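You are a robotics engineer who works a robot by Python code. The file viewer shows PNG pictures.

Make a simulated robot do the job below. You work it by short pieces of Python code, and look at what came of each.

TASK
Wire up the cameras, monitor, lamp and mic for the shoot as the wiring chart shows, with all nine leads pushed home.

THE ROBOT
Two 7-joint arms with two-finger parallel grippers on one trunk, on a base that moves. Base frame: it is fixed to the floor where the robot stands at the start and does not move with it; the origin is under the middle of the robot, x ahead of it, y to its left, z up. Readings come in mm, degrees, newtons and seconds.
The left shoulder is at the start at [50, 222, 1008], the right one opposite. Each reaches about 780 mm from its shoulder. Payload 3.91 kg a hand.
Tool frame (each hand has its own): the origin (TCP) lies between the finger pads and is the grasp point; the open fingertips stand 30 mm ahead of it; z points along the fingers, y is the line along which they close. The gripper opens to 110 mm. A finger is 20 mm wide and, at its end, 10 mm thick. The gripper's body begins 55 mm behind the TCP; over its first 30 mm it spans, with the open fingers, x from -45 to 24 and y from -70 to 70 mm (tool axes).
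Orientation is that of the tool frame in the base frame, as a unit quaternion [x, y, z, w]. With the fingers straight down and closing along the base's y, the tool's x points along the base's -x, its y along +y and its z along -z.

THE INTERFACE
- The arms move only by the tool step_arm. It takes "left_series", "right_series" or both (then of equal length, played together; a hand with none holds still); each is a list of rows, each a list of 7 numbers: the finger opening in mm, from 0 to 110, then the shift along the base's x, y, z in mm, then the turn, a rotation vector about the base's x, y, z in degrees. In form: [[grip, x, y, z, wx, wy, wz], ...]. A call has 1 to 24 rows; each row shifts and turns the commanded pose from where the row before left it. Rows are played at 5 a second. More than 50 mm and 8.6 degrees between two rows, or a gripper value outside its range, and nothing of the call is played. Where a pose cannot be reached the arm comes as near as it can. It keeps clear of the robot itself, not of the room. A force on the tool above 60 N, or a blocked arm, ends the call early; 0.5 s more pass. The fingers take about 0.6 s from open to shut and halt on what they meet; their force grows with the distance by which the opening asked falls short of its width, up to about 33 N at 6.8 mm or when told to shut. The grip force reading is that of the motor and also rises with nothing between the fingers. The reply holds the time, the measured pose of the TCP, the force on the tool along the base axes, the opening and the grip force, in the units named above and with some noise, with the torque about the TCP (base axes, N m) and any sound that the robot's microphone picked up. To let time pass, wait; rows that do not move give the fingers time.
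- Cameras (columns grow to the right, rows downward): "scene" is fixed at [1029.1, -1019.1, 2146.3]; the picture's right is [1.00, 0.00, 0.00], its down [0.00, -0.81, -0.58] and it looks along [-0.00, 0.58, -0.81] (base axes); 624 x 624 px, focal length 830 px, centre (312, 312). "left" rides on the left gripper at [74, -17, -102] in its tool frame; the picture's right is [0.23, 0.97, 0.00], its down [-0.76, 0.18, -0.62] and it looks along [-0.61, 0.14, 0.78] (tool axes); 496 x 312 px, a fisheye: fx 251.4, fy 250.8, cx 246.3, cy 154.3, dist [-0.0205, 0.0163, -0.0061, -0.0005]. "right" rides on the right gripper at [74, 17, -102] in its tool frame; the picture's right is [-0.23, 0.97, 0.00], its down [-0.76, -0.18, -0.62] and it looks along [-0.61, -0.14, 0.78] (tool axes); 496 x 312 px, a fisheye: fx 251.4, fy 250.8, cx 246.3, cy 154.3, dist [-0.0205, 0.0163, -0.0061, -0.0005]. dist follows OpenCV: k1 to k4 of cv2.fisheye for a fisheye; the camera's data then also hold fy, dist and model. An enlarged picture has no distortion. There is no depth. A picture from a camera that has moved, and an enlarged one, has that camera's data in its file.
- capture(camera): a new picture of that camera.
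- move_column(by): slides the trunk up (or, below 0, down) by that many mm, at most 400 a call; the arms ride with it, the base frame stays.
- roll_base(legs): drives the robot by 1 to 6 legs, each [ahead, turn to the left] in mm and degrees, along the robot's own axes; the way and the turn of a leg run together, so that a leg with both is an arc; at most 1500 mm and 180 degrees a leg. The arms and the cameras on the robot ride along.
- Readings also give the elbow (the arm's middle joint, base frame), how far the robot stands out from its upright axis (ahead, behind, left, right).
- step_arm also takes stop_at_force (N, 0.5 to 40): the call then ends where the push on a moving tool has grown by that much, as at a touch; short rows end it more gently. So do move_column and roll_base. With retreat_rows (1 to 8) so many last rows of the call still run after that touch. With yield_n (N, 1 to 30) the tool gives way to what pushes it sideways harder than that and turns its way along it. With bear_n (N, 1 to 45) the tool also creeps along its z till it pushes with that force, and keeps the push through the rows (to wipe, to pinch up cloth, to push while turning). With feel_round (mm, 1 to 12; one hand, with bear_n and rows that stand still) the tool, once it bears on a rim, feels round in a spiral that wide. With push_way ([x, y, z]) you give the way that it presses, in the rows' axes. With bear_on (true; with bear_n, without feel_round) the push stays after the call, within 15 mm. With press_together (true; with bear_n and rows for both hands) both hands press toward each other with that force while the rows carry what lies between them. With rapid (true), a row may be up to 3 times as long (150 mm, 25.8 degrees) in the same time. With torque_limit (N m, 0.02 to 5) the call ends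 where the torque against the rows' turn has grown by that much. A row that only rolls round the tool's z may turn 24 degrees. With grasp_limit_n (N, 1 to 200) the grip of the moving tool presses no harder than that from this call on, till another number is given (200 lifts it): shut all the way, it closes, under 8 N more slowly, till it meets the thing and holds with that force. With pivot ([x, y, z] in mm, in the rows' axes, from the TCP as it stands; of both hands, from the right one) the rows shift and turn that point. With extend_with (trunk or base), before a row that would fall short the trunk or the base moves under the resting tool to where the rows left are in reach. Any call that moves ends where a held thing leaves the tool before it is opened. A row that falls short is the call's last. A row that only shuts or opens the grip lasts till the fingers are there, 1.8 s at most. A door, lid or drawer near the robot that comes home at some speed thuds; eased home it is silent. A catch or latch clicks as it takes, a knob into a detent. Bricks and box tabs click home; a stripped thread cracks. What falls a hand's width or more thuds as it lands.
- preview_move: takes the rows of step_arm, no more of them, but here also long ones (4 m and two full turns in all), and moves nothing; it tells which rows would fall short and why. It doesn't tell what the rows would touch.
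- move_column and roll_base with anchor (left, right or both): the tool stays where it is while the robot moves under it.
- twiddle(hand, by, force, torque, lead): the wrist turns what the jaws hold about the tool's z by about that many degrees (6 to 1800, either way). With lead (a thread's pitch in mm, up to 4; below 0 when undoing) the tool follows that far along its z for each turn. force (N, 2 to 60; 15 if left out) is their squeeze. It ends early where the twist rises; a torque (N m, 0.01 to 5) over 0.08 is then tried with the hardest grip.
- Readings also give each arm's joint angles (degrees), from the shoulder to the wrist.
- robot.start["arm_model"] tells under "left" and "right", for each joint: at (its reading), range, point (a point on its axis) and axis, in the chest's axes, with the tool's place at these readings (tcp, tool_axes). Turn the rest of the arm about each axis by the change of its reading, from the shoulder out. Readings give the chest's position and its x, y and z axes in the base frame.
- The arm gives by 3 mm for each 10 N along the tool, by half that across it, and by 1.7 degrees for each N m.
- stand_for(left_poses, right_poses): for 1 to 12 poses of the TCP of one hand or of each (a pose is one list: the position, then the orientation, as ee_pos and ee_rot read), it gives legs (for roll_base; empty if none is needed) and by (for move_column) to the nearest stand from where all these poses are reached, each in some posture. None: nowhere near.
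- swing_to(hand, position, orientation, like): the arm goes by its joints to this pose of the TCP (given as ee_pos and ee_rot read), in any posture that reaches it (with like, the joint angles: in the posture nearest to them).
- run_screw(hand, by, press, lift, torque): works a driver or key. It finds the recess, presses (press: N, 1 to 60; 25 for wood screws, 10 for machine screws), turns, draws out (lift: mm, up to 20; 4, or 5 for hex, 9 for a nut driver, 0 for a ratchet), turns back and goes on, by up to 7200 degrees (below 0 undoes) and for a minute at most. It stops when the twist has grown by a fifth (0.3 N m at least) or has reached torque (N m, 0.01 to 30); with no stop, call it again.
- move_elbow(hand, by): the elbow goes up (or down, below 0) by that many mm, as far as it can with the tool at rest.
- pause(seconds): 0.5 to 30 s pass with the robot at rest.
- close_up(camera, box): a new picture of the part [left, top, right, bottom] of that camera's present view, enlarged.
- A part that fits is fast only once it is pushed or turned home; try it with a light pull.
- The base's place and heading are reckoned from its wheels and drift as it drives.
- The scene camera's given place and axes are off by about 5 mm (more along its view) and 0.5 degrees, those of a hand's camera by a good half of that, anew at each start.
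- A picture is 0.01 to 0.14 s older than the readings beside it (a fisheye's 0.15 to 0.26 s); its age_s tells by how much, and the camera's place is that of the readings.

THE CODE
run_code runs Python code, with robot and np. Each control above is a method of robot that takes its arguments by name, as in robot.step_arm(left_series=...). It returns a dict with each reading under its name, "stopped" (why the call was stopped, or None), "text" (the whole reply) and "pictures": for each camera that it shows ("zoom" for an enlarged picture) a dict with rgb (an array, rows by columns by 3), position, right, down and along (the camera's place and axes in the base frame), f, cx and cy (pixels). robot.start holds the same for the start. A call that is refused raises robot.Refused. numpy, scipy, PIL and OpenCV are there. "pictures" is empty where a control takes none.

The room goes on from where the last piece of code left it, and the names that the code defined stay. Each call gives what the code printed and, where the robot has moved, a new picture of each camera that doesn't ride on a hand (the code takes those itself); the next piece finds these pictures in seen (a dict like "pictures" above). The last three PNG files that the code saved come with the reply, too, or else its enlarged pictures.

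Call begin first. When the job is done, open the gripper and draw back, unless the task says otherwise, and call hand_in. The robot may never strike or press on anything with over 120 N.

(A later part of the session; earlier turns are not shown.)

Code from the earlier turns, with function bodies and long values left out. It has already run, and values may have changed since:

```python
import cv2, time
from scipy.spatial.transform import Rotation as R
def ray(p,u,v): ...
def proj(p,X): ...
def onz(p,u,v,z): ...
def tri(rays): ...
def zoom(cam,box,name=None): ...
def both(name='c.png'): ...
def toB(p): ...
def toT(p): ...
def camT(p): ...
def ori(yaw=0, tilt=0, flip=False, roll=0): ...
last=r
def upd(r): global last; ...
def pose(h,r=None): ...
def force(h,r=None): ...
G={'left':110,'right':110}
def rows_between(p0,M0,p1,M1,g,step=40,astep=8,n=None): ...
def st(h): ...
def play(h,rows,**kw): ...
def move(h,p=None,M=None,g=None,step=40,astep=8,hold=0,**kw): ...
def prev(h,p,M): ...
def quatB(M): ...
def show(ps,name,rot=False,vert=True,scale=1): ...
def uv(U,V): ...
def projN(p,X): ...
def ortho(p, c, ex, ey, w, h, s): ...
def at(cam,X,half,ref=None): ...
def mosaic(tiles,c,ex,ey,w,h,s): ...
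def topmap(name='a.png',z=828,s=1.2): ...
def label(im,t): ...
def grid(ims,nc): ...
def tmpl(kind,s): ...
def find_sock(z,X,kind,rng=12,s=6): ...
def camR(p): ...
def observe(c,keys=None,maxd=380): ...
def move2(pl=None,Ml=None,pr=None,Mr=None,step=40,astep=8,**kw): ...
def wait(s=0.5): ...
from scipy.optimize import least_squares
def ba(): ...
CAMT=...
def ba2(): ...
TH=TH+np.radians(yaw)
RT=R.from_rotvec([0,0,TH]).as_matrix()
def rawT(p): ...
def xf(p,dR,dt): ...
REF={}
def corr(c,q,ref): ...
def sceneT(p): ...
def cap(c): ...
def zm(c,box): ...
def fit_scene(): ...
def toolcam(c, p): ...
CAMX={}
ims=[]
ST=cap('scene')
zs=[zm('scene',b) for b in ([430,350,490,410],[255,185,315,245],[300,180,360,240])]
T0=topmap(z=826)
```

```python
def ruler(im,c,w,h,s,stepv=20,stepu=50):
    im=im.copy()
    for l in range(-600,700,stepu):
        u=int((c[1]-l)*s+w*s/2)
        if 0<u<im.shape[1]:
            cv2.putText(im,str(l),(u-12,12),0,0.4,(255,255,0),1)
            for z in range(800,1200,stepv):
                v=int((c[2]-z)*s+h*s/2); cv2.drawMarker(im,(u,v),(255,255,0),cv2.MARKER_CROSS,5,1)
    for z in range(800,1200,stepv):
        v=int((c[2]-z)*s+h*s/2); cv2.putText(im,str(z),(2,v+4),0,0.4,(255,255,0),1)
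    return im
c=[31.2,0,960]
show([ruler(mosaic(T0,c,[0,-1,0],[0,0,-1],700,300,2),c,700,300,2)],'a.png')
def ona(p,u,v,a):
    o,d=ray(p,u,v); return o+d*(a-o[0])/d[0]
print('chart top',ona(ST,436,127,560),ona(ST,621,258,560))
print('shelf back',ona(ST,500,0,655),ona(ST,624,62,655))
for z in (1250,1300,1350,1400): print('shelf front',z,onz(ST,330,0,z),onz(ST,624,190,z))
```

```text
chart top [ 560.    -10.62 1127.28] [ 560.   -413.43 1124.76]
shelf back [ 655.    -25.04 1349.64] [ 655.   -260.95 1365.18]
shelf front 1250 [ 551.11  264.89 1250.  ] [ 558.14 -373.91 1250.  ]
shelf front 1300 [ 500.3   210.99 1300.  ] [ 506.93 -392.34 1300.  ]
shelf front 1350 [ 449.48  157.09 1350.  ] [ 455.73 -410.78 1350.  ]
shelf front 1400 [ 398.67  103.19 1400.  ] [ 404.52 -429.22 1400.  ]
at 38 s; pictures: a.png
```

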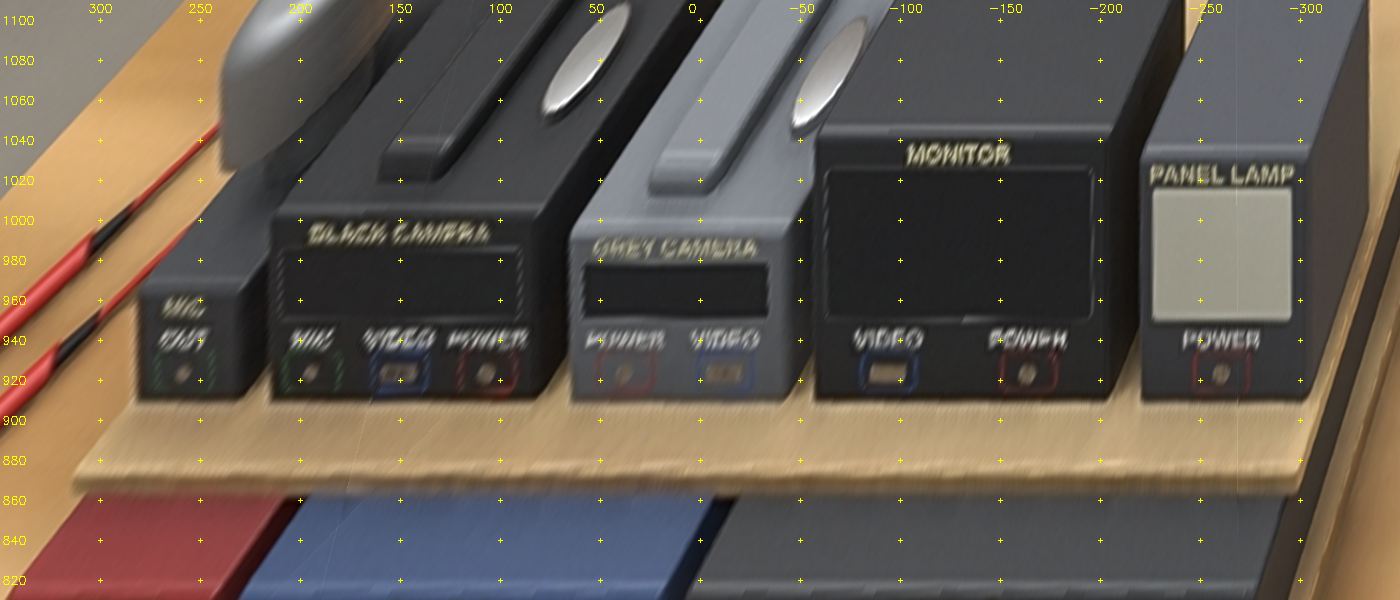

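```python
AM=robot.start['arm_model']
def rotm(ax,t):
    x,y,z=ax; K=np.array([[0,-z,y],[z,0,-x],[-y,x,0]]); return np.eye(3)+np.sin(t)*K+(1-np.cos(t))*K@K
def fk(h,q):
    m=AM[h]; Rm=np.eye(3); t=np.zeros(3); pts=[]; axs=[]
    for i in range(7):
        ax=np.array(m['axis'][i]); ax=ax/np.linalg.norm(ax); p=np.array(m['point'][i])
        pts.append(Rm@p+t); axs.append(Rm@ax)
        Ri=rotm(ax,np.radians(q[i]-m['at'][i])); t=t+Rm@(p-Ri@p); Rm=Rm@Ri
    return Rm@np.array(m['tcp'])+t,Rm@np.array(m['tool_axes']).T,np.array(pts),np.array(axs)
def ik(h,p,M,q0,it=60,mar=3):
    lo,hi=np.array(AM[h]['range']).T; q=np.array(q0,float); mid=(lo+hi)/2
    for i in range(it):
        t,Rm,pts,axs=fk(h,q); e=np.concatenate([p-t,R.from_matrix(M@Rm.T).as_rotvec()*200])
        if np.abs(e).max()<0.3: break
        J=np.vstack([np.cross(axs,t-pts).T,axs.T*200])*np.pi/180
        w=np.ones(7)
        for _ in range(2):
            Jw=J*w; dq=w*(Jw.T@np.linalg.solve(Jw@Jw.T+0.05*np.eye(6),e))
            w[((q<=lo+mar+1e-6)&(dq<0))|((q>=hi-mar-1e-6)&(dq>0))]=0
        dq*=min(1,15/max(1e-9,np.abs(dq).max())); q=np.clip(q+dq,lo+mar,hi-mar)
    return q,np.abs(e).max()
def stand(r=None):
    r=r or last; p=toT(r['chest position']); ax=RT.T@np.array(r['chest axes'][0])
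    return np.array([p[0],p[1],np.degrees(np.arctan2(ax[1],ax[0])),p[2]])
def inchest(s,p,M):
    Rz=rotm([0,0,1],np.radians(s[2])); return Rz.T@(np.array(p,float)-[s[0],s[1],s[3]]),Rz.T@M
def reach(h,s,p,M,verbose=False):
    pc,Mc=inchest(s,p,M); best=None
    for q7 in(-120,0,120):
        q,e=ik(h,pc,Mc,[95,35,-80,90,-85,90,q7])
        if best is None or e<best[1]-0.3: best=(q,e)
    q,e=best; Rz=rotm([0,0,1],np.radians(s[2])); el=Rz@fk(h,q)[2][3]+[s[0],s[1],s[3]]
    if verbose: print(h,'err',round(e,1),'q',np.round(q),'elbow',np.round(el))
    return e<0.5
s=stand(); print(s)
for h in('left','right'):
    t,Rm,_,_=fk(h,last[h+'_joint angles']); pc,Mc=inchest(s,*pose(h)); print(t-pc,R.from_matrix(Rm@Mc.T).as_rotvec(degrees=True))
def gpose(X,yaw,tilt,d=22):
    M=ori(yaw,tilt); return np.array(X,float)-d*M[:,2],M
for s in ([-20,-860,50,1150],[-100,-800,45,1150],[280,-880,90,1150],[60,-870,60,1150]):
    print(s)
    for tl in(15,30):
        reach('left',s,*gpose([278,-500,836],180,tl),True); reach('right',s,*gpose([278,-540,836],180,tl),True)
```

```text
[-578.57  -11.61    1.21 1085.2 ]
[-2.15 -1.92  1.29] [-0.09 -0.08 -0.07]
[-0.9  -2.01  0.17] [0.03 0.04 0.07]
[-20, -860, 50, 1150]
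left err 0.0 q [ 79.  -1. -94.  57. -95.  96.   9.] elbow [  50. -473. 1090.]
right err 0.3 q [ 76.  21. -91.  83. -88.  77. 111.] elbow [ 428. -809. 1082.]
left err 1.3 q [  75.  -20.  -90.   22. -104.  108.   -7.] elbow [ 104. -554. 1080.]
right err 0.0 q [ 73.  23. -88.  75. -74.  76.  97.] elbow [ 431. -821. 1068.]
[-100, -800, 45, 1150]
left err 0.1 q [ 78. -18. -94.  31. -95.  95.   5.] elbow [  49. -496. 1092.]
right err 0.0 q [ 76.  28. -91.  83. -86.  79.  98.] elbow [ 367. -823. 1086.]
left err 19.5 q [ 76. -20. -90.  27. -99. 103.   3.] elbow [  51. -505. 1085.]
right err 0.0 q [ 74.  28. -88.  72. -72.  81.  85.] elbow [ 363. -823. 1074.]
[280, -880, 90, 1150]
left err 0.0 q [  79.    5.  -98.   90. -102.   96.   -4.] elbow [  51. -538. 1089.]
right err 0.0 q [  50.   24.  -69.  114. -120.   91.  169.] elbow [ 604. -612.  974.]
left err 0.1 q [  78.   -6. -101.   77. -102.  107.   -5.] elbow [ 106. -543. 1085.]
right err 0.2 q [  65.   37.  -89.  117. -109.   57.  169.] elbow [ 665. -604. 1044.]
[60, -870, 60, 1150]
left err 0.0 q [ 78.   1. -95.  70. -97.  96.  10.] elbow [  50. -470. 1088.]
right err 0.0 q [ 75.  26. -92.  98. -93.  73. 130.] elbow [ 510. -765. 1079.]
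left err 0.0 q [ 77. -12. -99.  48. -95. 107.   1.] elbow [ 103. -515. 1085.]
right err 0.0 q [ 72.  31. -90.  93. -79.  67. 115.] elbow [ 522. -789. 1067.]
at 38 s; pictures: none, as the robot has not moved
```

```python
def wrap(x): return (x+180)%360-180
def rs():
    x,y,hd=last['robot x, y, heading']; p=toT([x,y,0]); return np.array([p[0],p[1],wrap(hd-np.degrees(TH))])
def drive(legs,**kw):
    r=upd(robot.roll_base(legs=[[float(a),float(b)] for a,b in legs],**kw)); print('drive',r['stopped'],rs(),r['stands out']); return r
def face(hd): return drive([[0,wrap(hd-rs()[2])]])
def goto(a,l,hd=None,back=False):
    s=rs(); d=np.array([a-s[0],l-s[1]]); th=np.degrees(np.arctan2(d[1],d[0])); n=np.linalg.norm(d)
    if back: th=wrap(th+180); n=-n
    legs=[[0,wrap(th-s[2])],[n,0]]
    if hd is not None: legs.append([0,wrap(hd-th)])
    return drive([x for x in legs if abs(x[0])+abs(x[1])>0.3])
def column(z):
    r=upd(robot.move_column(by=float(z-last['chest position'][2]))); print('column',r['stopped'],r['chest position'][2],r['trunk travel left (down, up)']); return r
column(1160)
move2([-230,150,1130],ori(0,0),[-230,-170,1130],ori(0,0))
goto(-560,-930,0)
wait(); L=cap('left'); Rr=cap('right'); show([L,Rr],'a.png',rot=True,scale=1.5)
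```

```text
column None 1160.8 [-402.0, 80.0]
drive None [-542.97 -933.51   -0.47] [396.0, 293.0, 478.0, 490.0]
at 53 s; pictures: scene, a.png
```

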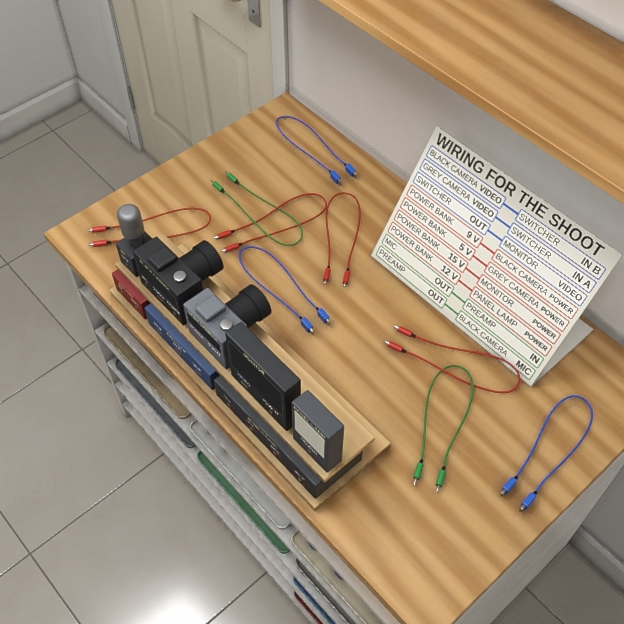

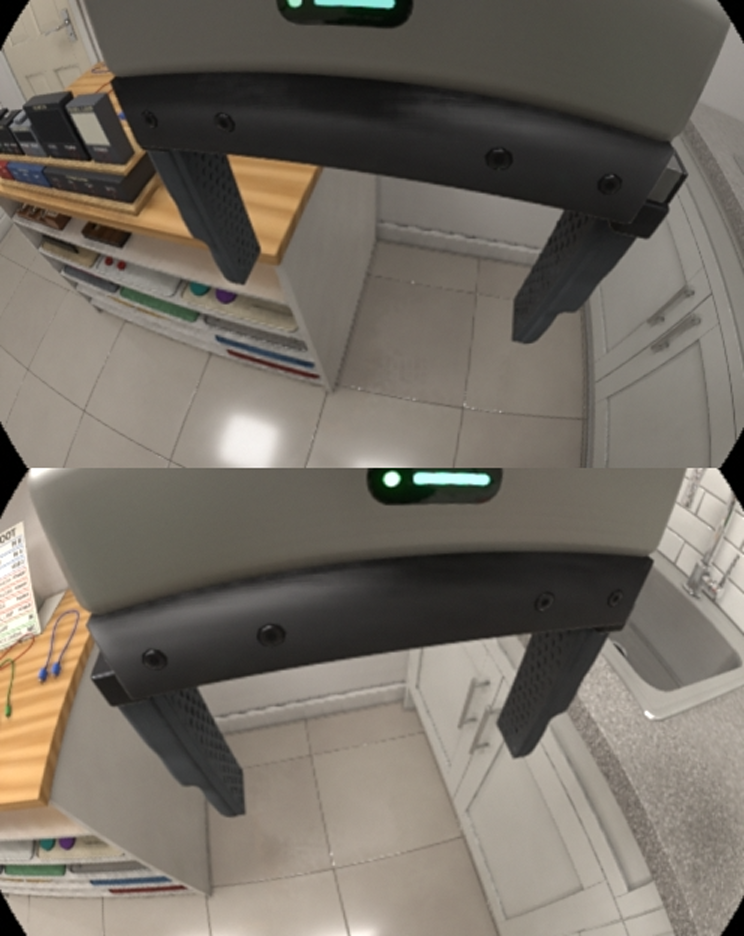

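```python
def uv15(U,V): return 495.33-U/1.5,311.33-V/1.5
print('bench foot',onz(L,*uv15(330,391),0),onz(Rr,*uv15(209,895-468),0),'back',onz(L,*uv15(376,243),0))
print('table corner',tri([ray(L,*uv15(277,258)),ray(Rr,*uv15(47,801-468))]))
print('cab foot',onz(L,*uv15(583,417),0),onz(Rr,*uv15(462,838-468),0),onz(Rr,*uv15(413,705-468),0),onz(Rr,*uv15(500,930-468),0))
for z in (880,920): print('counter edge',z,onz(Rr,*uv15(590,720-468),z),onz(Rr,*uv15(690,900-468),z),onz(L,*uv15(690,125),z),onz(L,*uv15(740,205),z))
```

```text
bench foot [  17.72 -591.33    0.  ] [  12.73 -594.63    0.  ] back [ 654.64 -615.34    0.  ]
table corner (array([   5.27, -596.15,  785.76]), array([2.47, 2.47]))
cab foot [   41.76 -1484.23     0.  ] [   23.23 -1481.08     0.  ] [  620.52 -1494.42     0.  ] [ -328.17 -1493.82     0.  ]
counter edge 880 [ -102.32 -1423.14   880.  ] [ -372.55 -1433.2    880.  ] [  512.47 -1443.16   880.  ] [  235.73 -1457.71   880.  ]
counter edge 920 [ -121.92 -1384.63   920.  ] [ -361.47 -1393.55   920.  ] [  423.52 -1369.81   920.  ] [  178.31 -1382.71   920.  ]
at 53 s; pictures: none, as the robot has not moved
```

```python
goto(90,-930); face(62)
st('left'); st('right')
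s=stand(); print(s)
for tl in(15,30):
    reach('left',s,*gpose([278,-500,836],180,tl),True); reach('right',s,*gpose([278,-540,836],180,tl),True)
wait(); L=cap('left'); Rr=cap('right'); show([L,Rr],'a.png',rot=True,scale=1.5)
```

```text
drive None [  88.24 -927.82    1.03] [396.0, 293.0, 478.0, 489.0]
drive None [  86.02 -927.28   60.83] [395.0, 293.0, 478.0, 490.0]
left p [ 126.52 -545.03 1130.4 ] z [-0.0, 0.002, -1.0] y [-0.866, 0.5, 0.001] F [-0.24 -1.    0.  ] gap 109.7 gf 0.1 q [111.4, 44.5, -82.2, 115.4, -65.9, 103.4, -106.3] stop None
right p [ 401.83 -707.65 1129.6 ] z [-0.004, -0.003, -1.0] y [-0.864, 0.503, 0.002] F [-0.68 -0.6  -0.3 ] gap 110.2 gf 0.1 q [119.8, 48.0, -91.6, 117.4, -62.5, 98.8, -107.5] stop None
[  90.   -926.04   61.03 1161.3 ]
left err 0.1 q [ 78.   6. -95.  67. -99.  94.   1.] elbow [  50. -514. 1096.]
right err 0.3 q [ 75.  16. -92.  83. -92.  73. 127.] elbow [ 498. -773. 1083.]
left err 0.0 q [ 77.  -8. -99.  44. -98. 106.  -7.] elbow [ 110. -556. 1092.]
right err 0.0 q [ 71.  20. -89.  79. -79.  67. 113.] elbow [ 513. -793. 1069.]
at 61 s; pictures: scene, a.png
```

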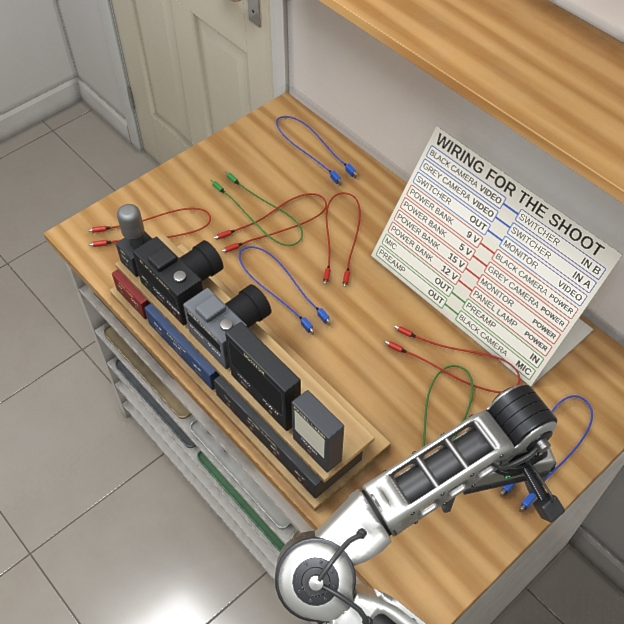

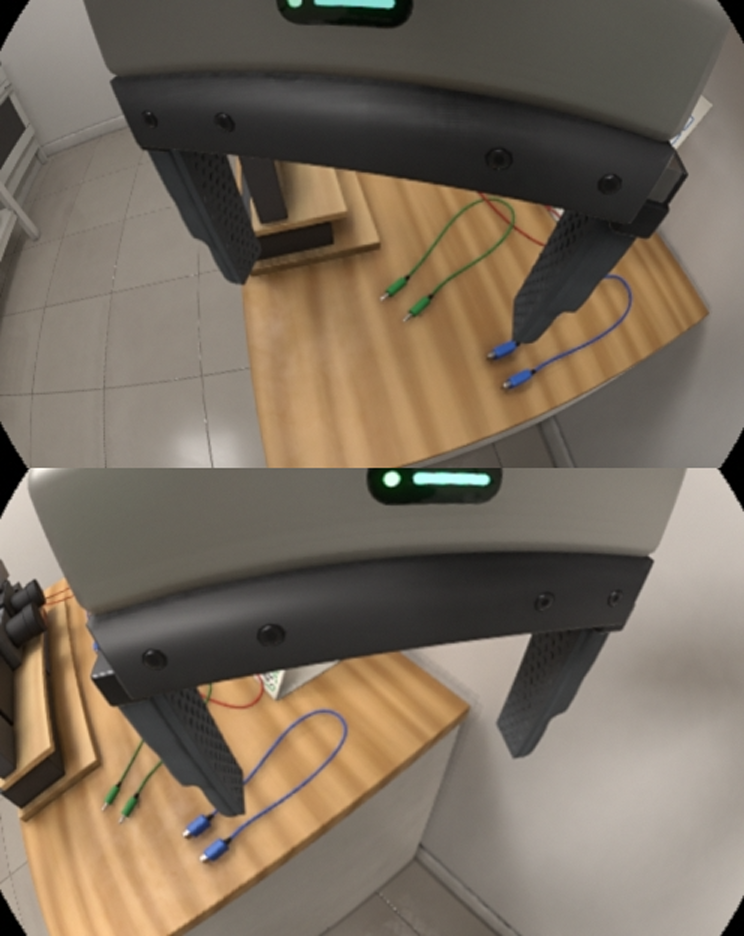

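```python
def st(h):
    p,M=pose(h); z=M[:,2]; y=M[:,1]
    print(h,'p',p,'z',np.round(z,3).tolist(),'y',np.round(y,3).tolist(),'F',force(h),'gap',last[h+'_finger_gap'],'gf',last[h+'_grip_force'],'q',np.round(last[h+'_joint angles']).astype(int).tolist(),'el',np.round(toT(last[h+'_elbow'])).astype(int).tolist(),'stop',last['stopped'])
def cmask(rgb,kind):
    f=cv2.GaussianBlur(rgb,(0,0),0.8).astype(np.float32)+4; r_,g_,b_=f[...,0],f[...,1],f[...,2]
    if kind=='b': return (b_>1.45*r_)&(b_>1.15*g_)&(b_-r_>14)
    if kind=='g': return (g_>1.2*r_)&(g_>1.12*b_)&(g_-r_>8)
    return (r_>1.85*g_)&(r_>1.6*b_)&(r_-g_>22)&(g_<1.45*b_)
DIM={'b':[30,20,12,2.0,10],'r':[28,13,13,0.5,10],'g':[28,12,12,0.5,15]}  # length,width,height,edge radius,tip length
def body_pts(kind,dim=None):
    Lb,w,h,e,_=dim if dim is not None else DIM[kind]
    if kind=='b':
        c=np.array([[x,y,z] for x in(-Lb+e,-e) for y in(-w/2+e,w/2-e) for z in(-h/2+e,h/2-e)]); return c,e
    t=np.linspace(0,2*np.pi,32,endpoint=False)
    return np.array([[x,(w/2-e)*np.cos(a),(w/2-e)*np.sin(a)] for x in(-Lb+e,-e) for a in t]),e
def prot(yaw,pitch=0,roll=0): return R.from_euler('ZYX',[yaw,-pitch,roll],degrees=True).as_matrix()
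ANG=np.linspace(0,2*np.pi,72,endpoint=False); DIRS=np.array([np.cos(ANG),np.sin(ANG)])
def support(p,X,Rp,kind,dim=None):
    c,e=body_pts(kind,dim); W=X+c@Rp.T; u,v=projN(p,W); d=(W-p['position'])@p['along']
    return (np.c_[u,v]@DIRS+(e*p['f']/d)[:,None]).max(0)
def blob(p,X,kind,op=5.5):
    sc=p['f']/((X-p['position'])@p['along']); m=cmask(p['rgb'],kind).astype(np.uint8)
    k=int(op*sc)|1; mo=cv2.morphologyEx(m,cv2.MORPH_OPEN,cv2.getStructuringElement(cv2.MORPH_ELLIPSE,(k,k)))
    n,lab,stt,cen=cv2.connectedComponentsWithStats(mo)
    if n<2: return None
    uv_=proj(p,X); i=1+np.argmin(np.linalg.norm(cen[1:]-uv_,axis=1))
    k2=int(2.5*sc)|1; mm=(cv2.dilate((lab==i).astype(np.uint8),cv2.getStructuringElement(cv2.MORPH_ELLIPSE,(k2,k2)))>0)&(m>0)
    ys,xs=np.nonzero(mm); hull=cv2.convexHull(np.c_[xs,ys].astype(np.int32))[:,0].astype(float)
    return dict(p=p,h=(hull@DIRS).max(0)+0.5,sc=sc,cen=np.array([xs.mean(),ys.mean()]),mask=mm)
def overlay(p,X,Rp,kind,size=330,half=32,dim=None):
    im=p['rgb'].copy(); h=support(p,X,Rp,kind,dim); pts=[]
    for i in range(len(ANG)):
        j=(i+1)%len(ANG); pts.append(np.linalg.solve(DIRS[:,[i,j]].T,h[[i,j]]))
    sc=p['f']/((X-p['position'])@p['along']); c=proj(p,X-10*Rp[:,0]); k=size/(2*half*sc)
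    A=np.array([[k,0,size/2-k*c[0]],[0,k,size/2-k*c[1]]]); im=cv2.warpAffine(im,A,(size,size),flags=cv2.INTER_CUBIC)
    T=lambda q:(np.array(q)@A[:,:2].T+A[:,2])
    cv2.polylines(im,[np.round(T(pts)*16).astype(np.int32)],True,(255,255,0),1,cv2.LINE_AA,4)
    for t in(0,DIM[kind][4]): cv2.circle(im,tuple(np.round(T(proj(p,X+t*Rp[:,0]))*16).astype(int).tolist()),32,(0,255,255),-1,cv2.LINE_AA,4)
    return im
def fitplug(bs,kind,x0,sig,fitdim=False,fs=0.25):
    # x = body centre xyz, yaw, pitch, roll
    x0=np.array(x0,float); sig=np.array(sig,float); d0=np.array(DIM[kind],float)
    def un(x):
        d=d0.copy()
        if fitdim: d[:4]=x[6:]
        Rp=prot(*x[3:6]); return x[:3]+Rp[:,0]*d[0]/2,Rp,d
    def res(x):
        X,Rp,d=un(x); o=[(support(b['p'],X,Rp,kind,d)-b['h'])/b['sc']/fs for b in bs]+[(x[:6]-x0)/sig]
        if fitdim: o.append((x[6:]-d0[:4])/np.array([3,3,3,1]))
        return np.concatenate(o)
    xi=np.concatenate([x0,d0[:4]]) if fitdim else x0
    s=least_squares(res,xi); s=least_squares(res,s.x,loss='cauchy')
    X,Rp,d=un(s.x); n=len(ANG)*len(bs)
    return dict(c=s.x[:3],yaw=s.x[3],pitch=s.x[4],roll=s.x[5],X=X,R=Rp,dim=d,rms=float(np.sqrt((s.fun[:n]**2).mean())*fs),med=float(np.median(np.abs(s.fun[:n]))*fs),kind=kind)
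def pp(f): print('plug c',f['c'],'ypr',np.array([f['yaw'],f['pitch'],f['roll']]),'rms',round(f['rms'],2),'med',round(f['med'],2),'dim',f['dim'])
for U,V,U2,V2 in[(518,379,217,850-468),(503,350,198,826-468),(396,288,113,795-468),(419,307,131,806-468)]:
    print(tri([ray(L,*uv15(U,V)),ray(Rr,*uv15(U2,V2))]))
st('left');st('right')
```

```text
(array([ 293.86, -559.1 ,  826.87]), array([0.28, 0.28]))
(array([ 290.88, -519.84,  830.07]), array([0.37, 0.37]))
(array([ 200.82, -395.14,  823.5 ]), array([0.36, 0.36]))
(array([ 219.48, -428.53,  821.44]), array([0.33, 0.33]))
left p [ 126.23 -544.9  1130.4 ] z [-0.0, 0.002, -1.0] y [-0.866, 0.5, 0.001] F [-0.09  0.49 -0.3 ] gap 109.7 gf 0.1 q [111, 44, -82, 115, -66, 103, -106] el [-151, -494, 1246] stop None
right p [ 401.68 -707.37 1129.7 ] z [-0.004, -0.001, -1.0] y [-0.864, 0.503, 0.003] F [-0.13 -0.15  0.5 ] gap 110.2 gf 0.1 q [120, 48, -92, 117, -62, 99, -108] el [580, -927, 1269] stop None
at 61 s; pictures: none, as the robot has not moved
```

```python
move('right',[380,-740,1080],ori(45,0)); st('right')
move('left',[220,-470,960],ori(100,0)); wait(); st('left')
PB=[np.array([293.9,-559.1,827]),np.array([290.9,-519.8,827])]; PG=[np.array([200.8,-395.1,822.5]),np.array([219.5,-428.5,822.5])]
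BV=[[],[]]; GV=[[],[]]
def zoomat(c,X,mm=45,ref=None):
    ref=ref or cap(c); half=max(52 if c=='scene' else 42,mm*ref['f']/np.linalg.norm(X-ref['position'])); return at(c,X,half,ref)
def visible(ref,X):
    u,v=proj(ref,X); return 20<u<476 and 15<v<175
def gather(c):
    ref=cap(c)
    for P_,V_,k in((PB,BV,'b'),(PG,GV,'g')):
        for i in(0,1):
            if visible(ref,P_[i]):
                b=blob(zoomat(c,P_[i],ref=ref),P_[i],k)
                if b: V_[i].append(b)
    return ref
a1=gather('left')
move('left',[260,-520,920],ori(160,0)); wait(); st('left')
a2=gather('left')
show([a1,a2],'a.png',rot=True,scale=1.5)
ims=[]
for P_,V_,k,y in((PB,BV,'b',180),(PG,GV,'g',-155)):
    for i in(0,1):
        if not V_[i]: continue
        f=fitplug(V_[i],k,list(P_[i])+[y,0,90 if k=='b' else 0],[10,10,5,20,5,5],fitdim=True); pp(f)
        ims+=[overlay(b['p'],f['X'],f['R'],k,dim=f['dim']) for b in V_[i]]
show([grid(ims,4)],'b.png')
```

```text
right p [ 380.86 -738.06 1080.7 ] z [0.002, 0.004, -1.0] y [-0.71, 0.705, 0.002] F [0.42 0.16 0.1 ] gap 110.2 gf 0.0 q [118, 51, -95, 130, -66, 92, -86] el [586, -938, 1253] stop None
left p [ 218.09 -470.46  961.7 ] z [0.0, 0.0, -1.0] y [-0.985, -0.175, 0.0] F [ 0.79 -0.32  0.1 ] gap 109.7 gf 0.0 q [94, 31, -97, 95, -88, 85, -77] el [-70, -480, 1176] stop None
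left p [ 261.87 -520.69  917.7 ] z [0.002, -0.004, -1.0] y [-0.344, -0.939, 0.003] F [ 0.5  -0.19 -0.5 ] gap 109.7 gf 0.0 q [89, 21, -99, 94, -92, 80, -9] el [-22, -483, 1156] stop None
plug c [ 292.67 -556.66  826.98] ypr [181.84   7.42  97.15] rms 0.09 med 0.04 dim [28.56 20.98 12.01  3.42 10.  ]
plug c [ 291.12 -515.88  826.68] ypr [184.3    5.46  88.2 ] rms 0.12 med 0.07 dim [26.27 31.69 10.68  2.12 10.  ]
plug c [ 200.58 -399.39  834.39] ypr [-159.29   -4.02  -22.18] rms 2.17 med 1.69 dim [25.3  13.74 12.    6.87 15.  ]
plug c [ 217.44 -426.54  824.23] ypr [-152.07    1.86    0.16] rms 0.32 med 0.17 dim [27.96 11.81 12.    0.46 15.  ]
at 66 s; pictures: scene, a.png, b.png
```

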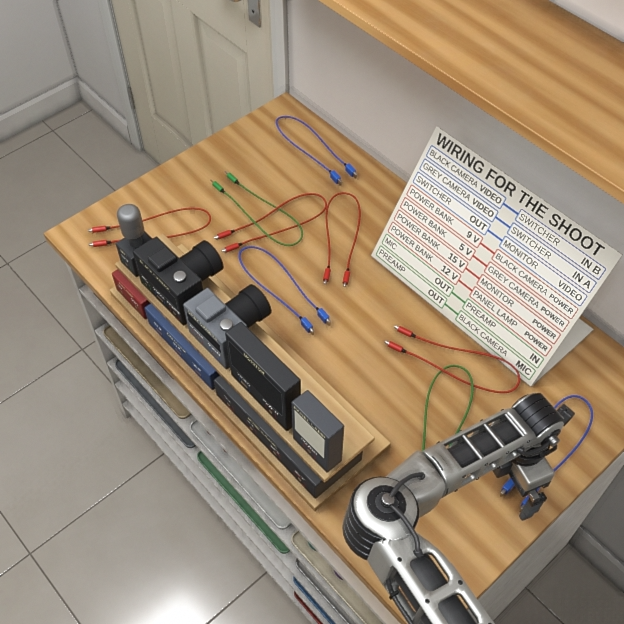

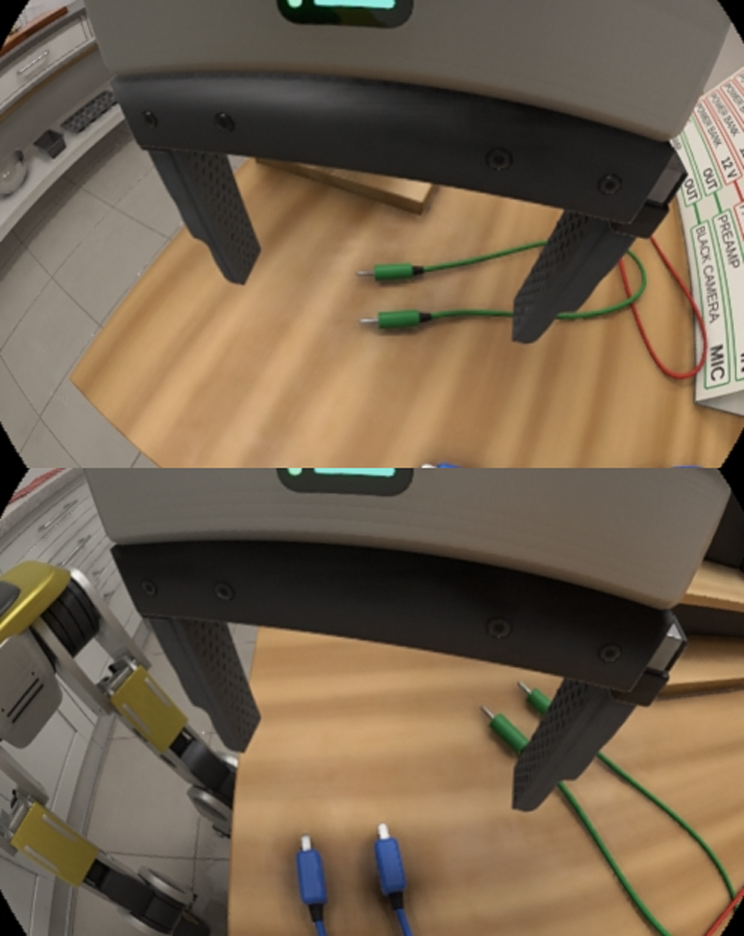

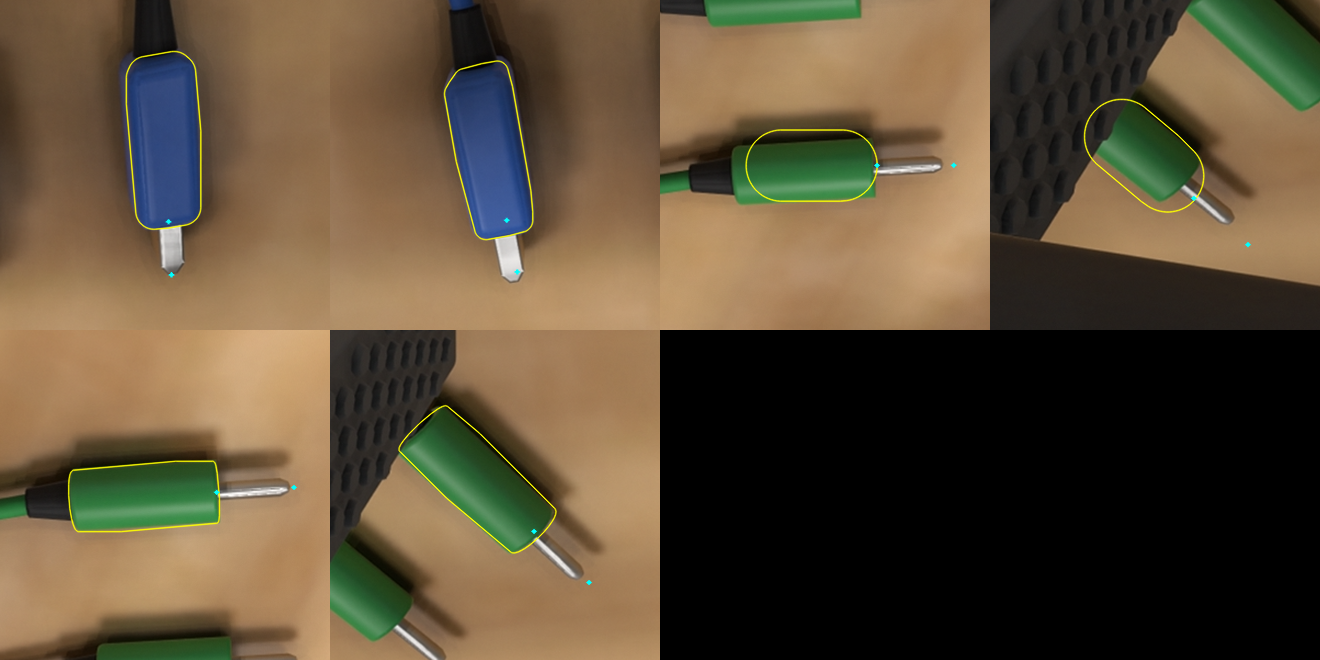

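```python
DIM['g']=[28,12,12,0.5,14]
move('left',[270,-510,915],ori(100,5)); wait(); st('left'); PG=[np.zeros(3),np.zeros(3)]
a1=gather('left')
move('left',[320,-530,915],ori(140,20)); wait(); st('left')
a2=gather('left')
ims=[]
for i in(0,1):
    f=fitplug(BV[i],'b',list(PB[i])+[180,0,90],[10,10,5,20,5,5],fitdim=True); pp(f)
    ims+=[overlay(b['p'],f['X'],f['R'],'b',dim=f['dim']) for b in BV[i]]
show([grid(ims,3)],'b.png')
move('left',[200,-520,900],ori(180,0),g=0); move('left',[200,-520,858],ori(180,0)); wait(); st('left')
r=move('left',[200,-520,840],step=1,stop_at_force=3); st('left'); wait(); st('left')
move('left',[200,-520,880]); st('left')
```

```text
left p [ 269.64 -509.5   916.7 ] z [-0.015, 0.085, -0.996] y [-0.985, -0.172, 0.0] F [-0.5   0.19 -0.1 ] gap 109.7 gf 0.2 q [90, 19, -101, 92, -95, 81, -67] el [-11, -484, 1160] stop None
left p [ 319.06 -529.81  914.3 ] z [-0.265, 0.224, -0.938] y [-0.644, -0.765, -0.001] F [ 0.31 -0.55 -0.3 ] gap 109.7 gf 0.1 q [90, -3, -104, 72, -95, 94, -27] el [92, -534, 1159] stop None
plug c [ 292.63 -556.41  828.73] ypr [182.2   -2.86  94.48] rms 0.24 med 0.11 dim [27.97 13.69 12.05  3.09 10.  ]
plug c [ 290.92 -516.37  826.82] ypr [182.03   0.21  95.68] rms 0.62 med 0.23 dim [27.47 16.59 11.65  2.36 10.  ]
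left p [ 199.28 -520.31  858.2 ] z [0.004, 0.0, -1.0] y [-0.003, -1.0, -0.0] F [0.91 0.25 0.6 ] gap 0.0 gf 24.0 q [83, 32, -102, 104, -100, 76, 12] el [-78, -481, 1122] stop None
STOPPED stopped in row 11 (left hand): the force on the tool changed by as much as was asked; the commanded pose now lies on the row's line, as far along as the tool got
left p [ 199.5  -520.37  849.5 ] z [0.004, 0.0, -1.0] y [-0.003, -1.0, -0.0] F [ 0.15 -0.13  0.4 ] gap 0.0 gf 23.5 q [82, 32, -103, 103, -101, 75, 12] el [-76, -477, 1118] stop stopped in row 11 (left hand): the force on the tool changed by as much as was asked; the commanded pose now lies on the row's line, as far along as the tool got
left p [ 199.42 -520.3   849.6 ] z [0.004, 0.0, -1.0] y [-0.003, -1.0, -0.0] F [-0.85 -0.04  0.1 ] gap 0.0 gf 23.5 q [82, 32, -103, 103, -101, 75, 12] el [-76, -477, 1118] stop None
left p [ 198.66 -520.69  880.2 ] z [0.004, 0.0, -1.0] y [-0.003, -1.0, -0.0] F [-0.08  0.21  0.7 ] gap 0.0 gf 24.2 q [85, 32, -100, 105, -98, 78, 12] el [-78, -477, 1135] stop None
at 78 s; pictures: scene, b.png
```

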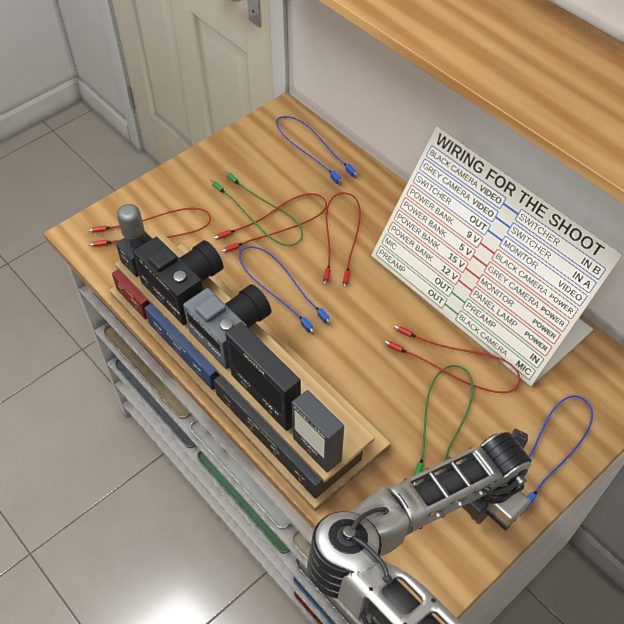

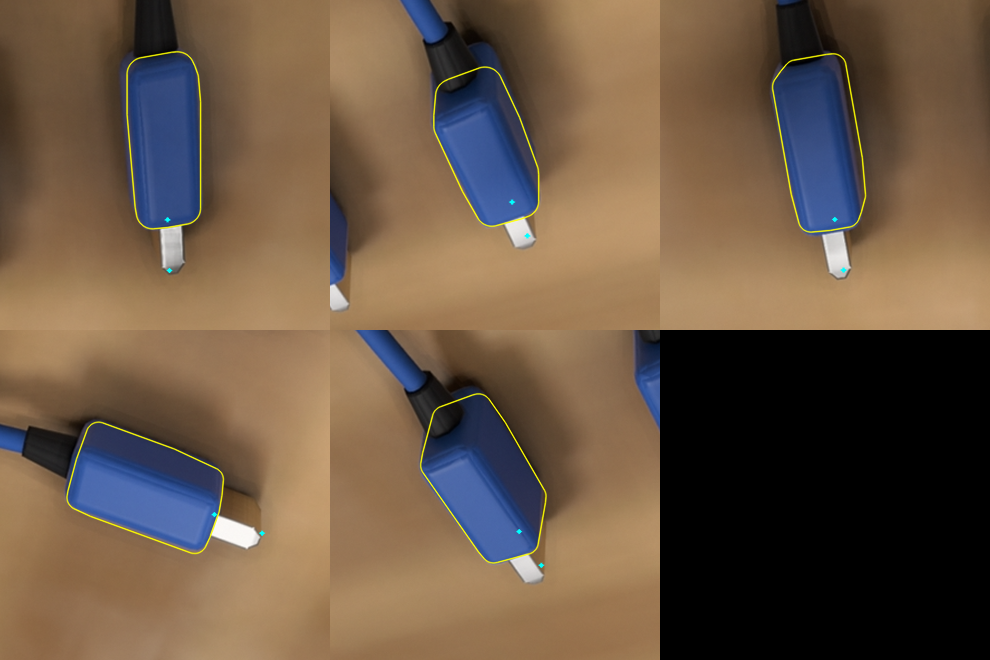

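```python
ZT=818.5
def cmask(rgb,kind):
    f=cv2.GaussianBlur(rgb,(0,0),0.8).astype(np.float32)+4; r_,g_,b_=f[...,0],f[...,1],f[...,2]
    if kind=='b': return (b_>1.05*r_)&(b_>1.2*g_)&(b_-g_>8)
    if kind=='g': return (g_>1.17*r_)&(g_>1.15*b_)&(g_-r_>6)
    return (r_>1.85*g_)&(r_>1.6*b_)&(r_-g_>22)&(g_<1.45*b_)
def blob(p,X,kind,op=5.5):
    sc=p['f']/((X-p['position'])@p['along']); m=cmask(p['rgb'],kind).astype(np.uint8)
    el=lambda mm:cv2.getStructuringElement(cv2.MORPH_ELLIPSE,(int(mm*sc)|1,int(mm*sc)|1))
    mo=cv2.morphologyEx(m,cv2.MORPH_OPEN,el(op))
    n,lab,stt,cen=cv2.connectedComponentsWithStats(mo)
    if n<2: return None
    uv_=proj(p,X); i=1+np.argmin(np.linalg.norm(cen[1:]-uv_,axis=1))
    m1=cv2.morphologyEx(m,cv2.MORPH_OPEN,el(0.6))
    mm=(cv2.dilate((lab==i).astype(np.uint8),el(7 if kind=='b' else 4))>0)&(m1>0)
    n2,lab2=cv2.connectedComponents(mm.astype(np.uint8)); j=np.bincount(lab2[(lab==i)&mm]).argmax(); mm=lab2==j
    ys,xs=np.nonzero(mm); hull=cv2.convexHull(np.c_[xs,ys].astype(np.int32))[:,0].astype(float)
    return dict(p=p,h=(hull@DIRS).max(0)+0.5,sc=sc,cen=np.array([xs.mean(),ys.mean()]),mask=mm)
ims=[]
for i in(0,1):
    BV[i]=[blob(b['p'],PB[i],'b') for b in BV[i]]
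    f=fitplug(BV[i],'b',list(PB[i])+[180,0,90],[10,10,5,20,5,5],fitdim=True); pp(f)
    ims+=[overlay(b['p'],f['X'],f['R'],'b',dim=f['dim']) for b in BV[i]]
show([grid(ims,3)],'b.png')
```

```text
plug c [ 292.53 -556.24  825.63] ypr [182.39   1.09  90.77] rms 0.41 med 0.11 dim [28.53 17.74 12.39  2.96 10.  ]
plug c [ 290.74 -515.86  825.57] ypr [182.88   0.16  91.41] rms 0.46 med 0.2 dim [28.18 18.74 11.55  2.58 10.  ]
at 78 s; pictures: b.png
```

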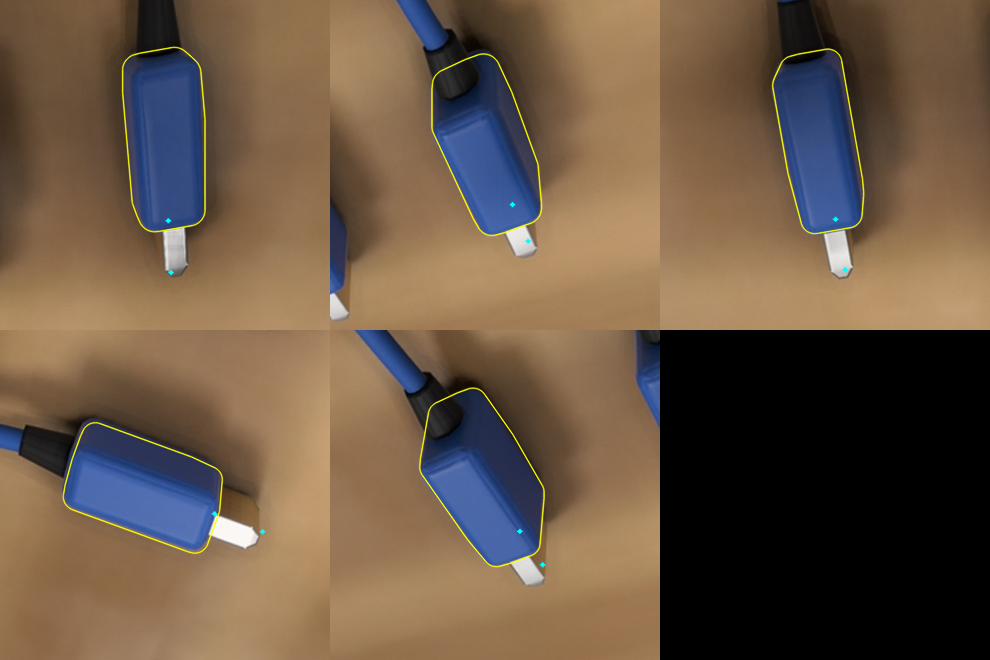

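```python
DIM['b']=[28,19,12,2.3,9]
def fine(h,p,M=None,tol=0.6,n=3,**kw):
    for i in range(n):
        p0,M0=pose(h); Mt=M0 if M is None else M
        if i and np.linalg.norm(p0-p)<tol and np.degrees(R.from_matrix(Mt@M0.T).magnitude())<0.45: break
        r=move(h,p,Mt,hold=1,**kw)
        if r['stopped']: break
    return last
def grip(h,g,n=1,hold=1,**kw):
    g0=G[h]; G[h]=g
    return play(h,[[float(g0+(g-g0)*(i+1)/n),0,0,0,0,0,0] for i in range(n)]+[[float(g),0,0,0,0,0,0]]*hold,**kw)
mid=np.array([291.6,-536.05,0])
fine('left',mid+[0,0,885],ori(182.5,0)); wait()
ref=cap('left'); z1=zoomat('left',mid+[0,0,835],50,ref)
r=move('left',mid+[0,0,861.5],step=4,stop_at_force=3); st('left')
if not r['stopped']:
    grip('left',32,n=8,hold=2); wait(); st('left')
ref=cap('left'); z2=zoomat('left',mid+[0,0,830],60,ref)
show([z1,z2],'a.png',rot=True,vert=False)
```

```text
left p [ 290.39 -535.87  861.2 ] z [0.004, 0.005, -1.0] y [0.051, -0.999, -0.005] F [ 0.65 -0.18  0.8 ] gap 0.0 gf 23.9 q [82, 14, -100, 86, -98, 78, 16] el [10, -495, 1110] stop None
left p [ 290.53 -535.87  861.3 ] z [0.004, 0.005, -1.0] y [0.051, -0.999, -0.005] F [-0.17  0.56  0.3 ] gap 32.1 gf 0.0 q [82, 14, -99, 86, -98, 78, 16] el [10, -495, 1110] stop None
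at 86 s; pictures: scene, a.png
```

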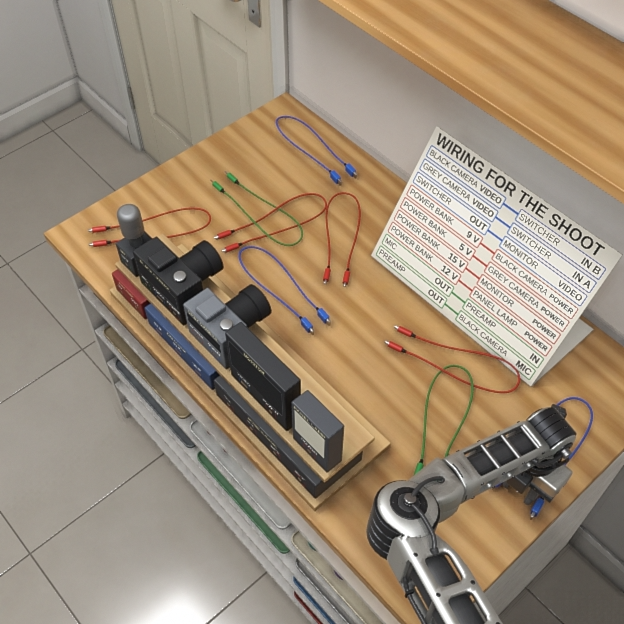

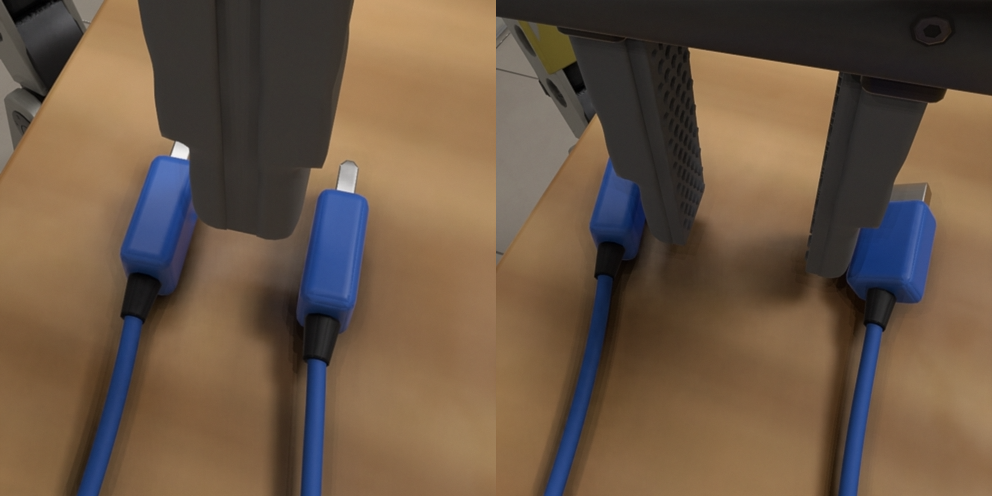

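```python
ST=cap('scene'); zs=zoomat('scene',np.array([280,-545,828.]),70,ST)
cap('right'); 
zr=zoomat('right',np.array([291,-540,828.]),70)
ims=[]
for X0,rl in(([291,-503,828],50),([291,-568,828],90)):
    b_=blob(z2,np.array(X0,float),'b'); f=fitplug([b_],'b',X0+[182,0,rl],[5,5,1.5,5,2,60]); pp(f); ims.append(overlay(z2,f['X'],f['R'],'b'))
show([zs,zr],'a.png',vert=False); show([grid(ims,2)],'b.png')
```

```text
plug c [ 285.19 -493.98  825.25] ypr [174.66   0.54  16.  ] rms 1.31 med 0.42 dim [28.  19.  12.   2.3  9. ]
plug c [ 282.02 -586.11  798.3 ] ypr [199.74   0.48  80.39] rms 0.8 med 0.42 dim [28.  19.  12.   2.3  9. ]
at 86 s; pictures: a.png, b.png
```

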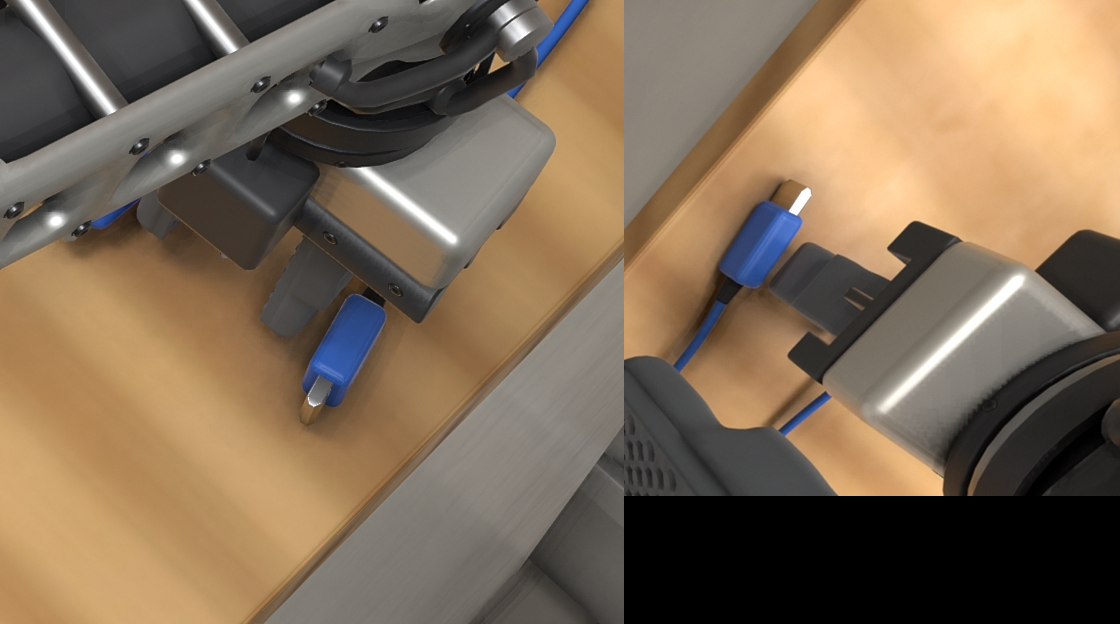

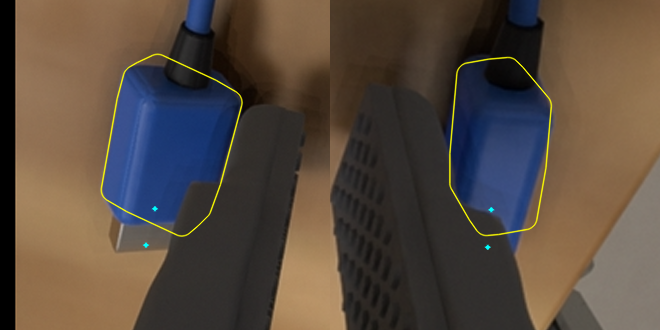

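```python
p,M=pose('left')
move('left',p+[0,12,0],step=2); wait()
ref=cap('left'); z1=zoomat('left',mid+[0,10,830],60,ref)
move('left',p+[0,4,0],step=4); move('left',p+[-10,4,40],g=80); wait(1)
ref=cap('left'); z2=zoomat('left',mid+[0,10,830],75,ref)
show([z1,z2],'a.png',rot=True,vert=False)
```

```text
at 91 s; pictures: scene, a.png
```

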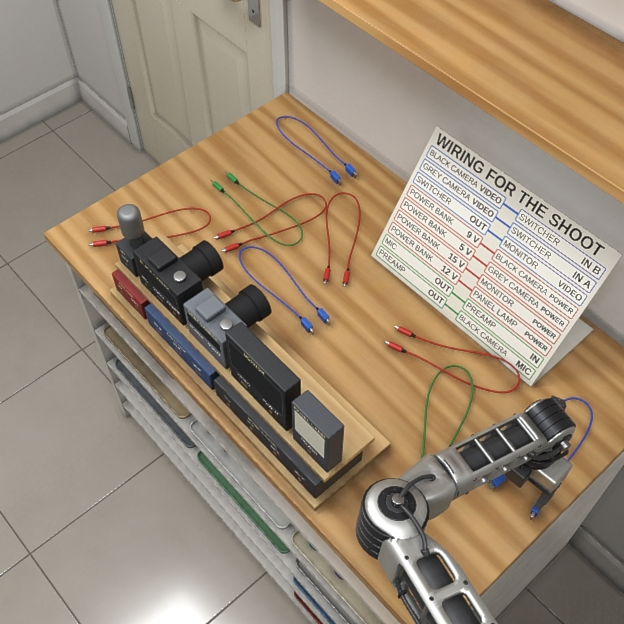

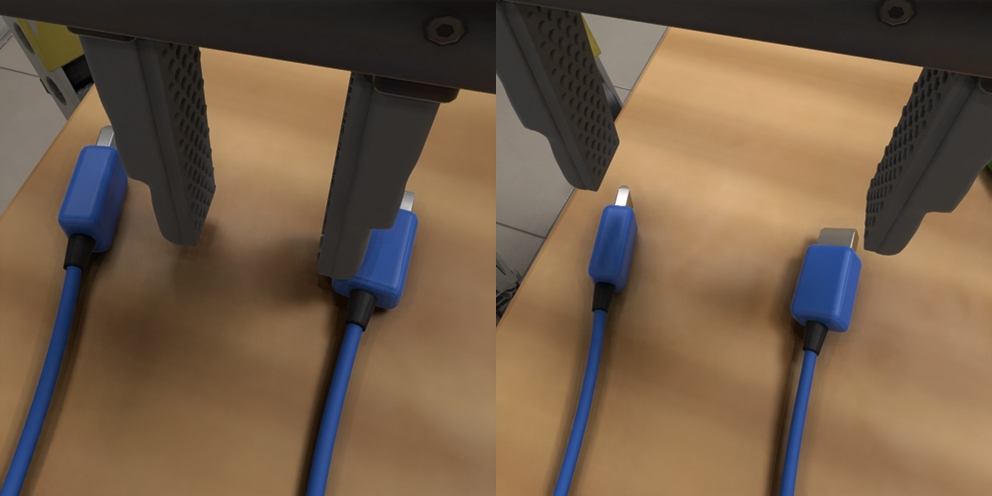

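```python
wait(2)
def views(X,cams,kind,mm=45):
    bs=[]
    for c in cams:
        ref=cap(c)
        b_=blob(zoomat(c,np.array(X,float),mm,ref),np.array(X,float),kind)
        if b_: bs.append(b_)
    return bs
X1=[290,-497,825]; X2=[291,-568,827]
b1=views(X1,['left'],'b'); b2=views(X2,['left'],'b')
move('left',[300,-470,905],ori(150,0)); wait()
b1+=views(X1,['left'],'b'); b2+=views(X2,['left'],'b')
ims=[]
for bs,X0,rl in((b1,X1,40),(b2,X2,90)):
    fs_=[fitplug(bs,'b',X0+[182,0,r_],[5,5,3,5,2,60]) for r_ in(-40,0,40,90)]; f=min(fs_,key=lambda f:f['rms']); pp(f); ims+=[overlay(b['p'],f['X'],f['R'],'b') for b in bs]
show([grid(ims,4)],'b.png'); show([cap('left')],'a.png',rot=True,scale=2)
```

```text
plug c [ 284.92 -494.94  824.69] ypr [175.68  -1.08 -34.12] rms 0.14 med 0.07 dim [28.  19.  12.   2.3  9. ]
plug c [ 291.56 -576.35  821.95] ypr [190.98   0.82  90.95] rms 0.35 med 0.15 dim [28.  19.  12.   2.3  9. ]
at 95 s; pictures: scene, b.png, a.png
```

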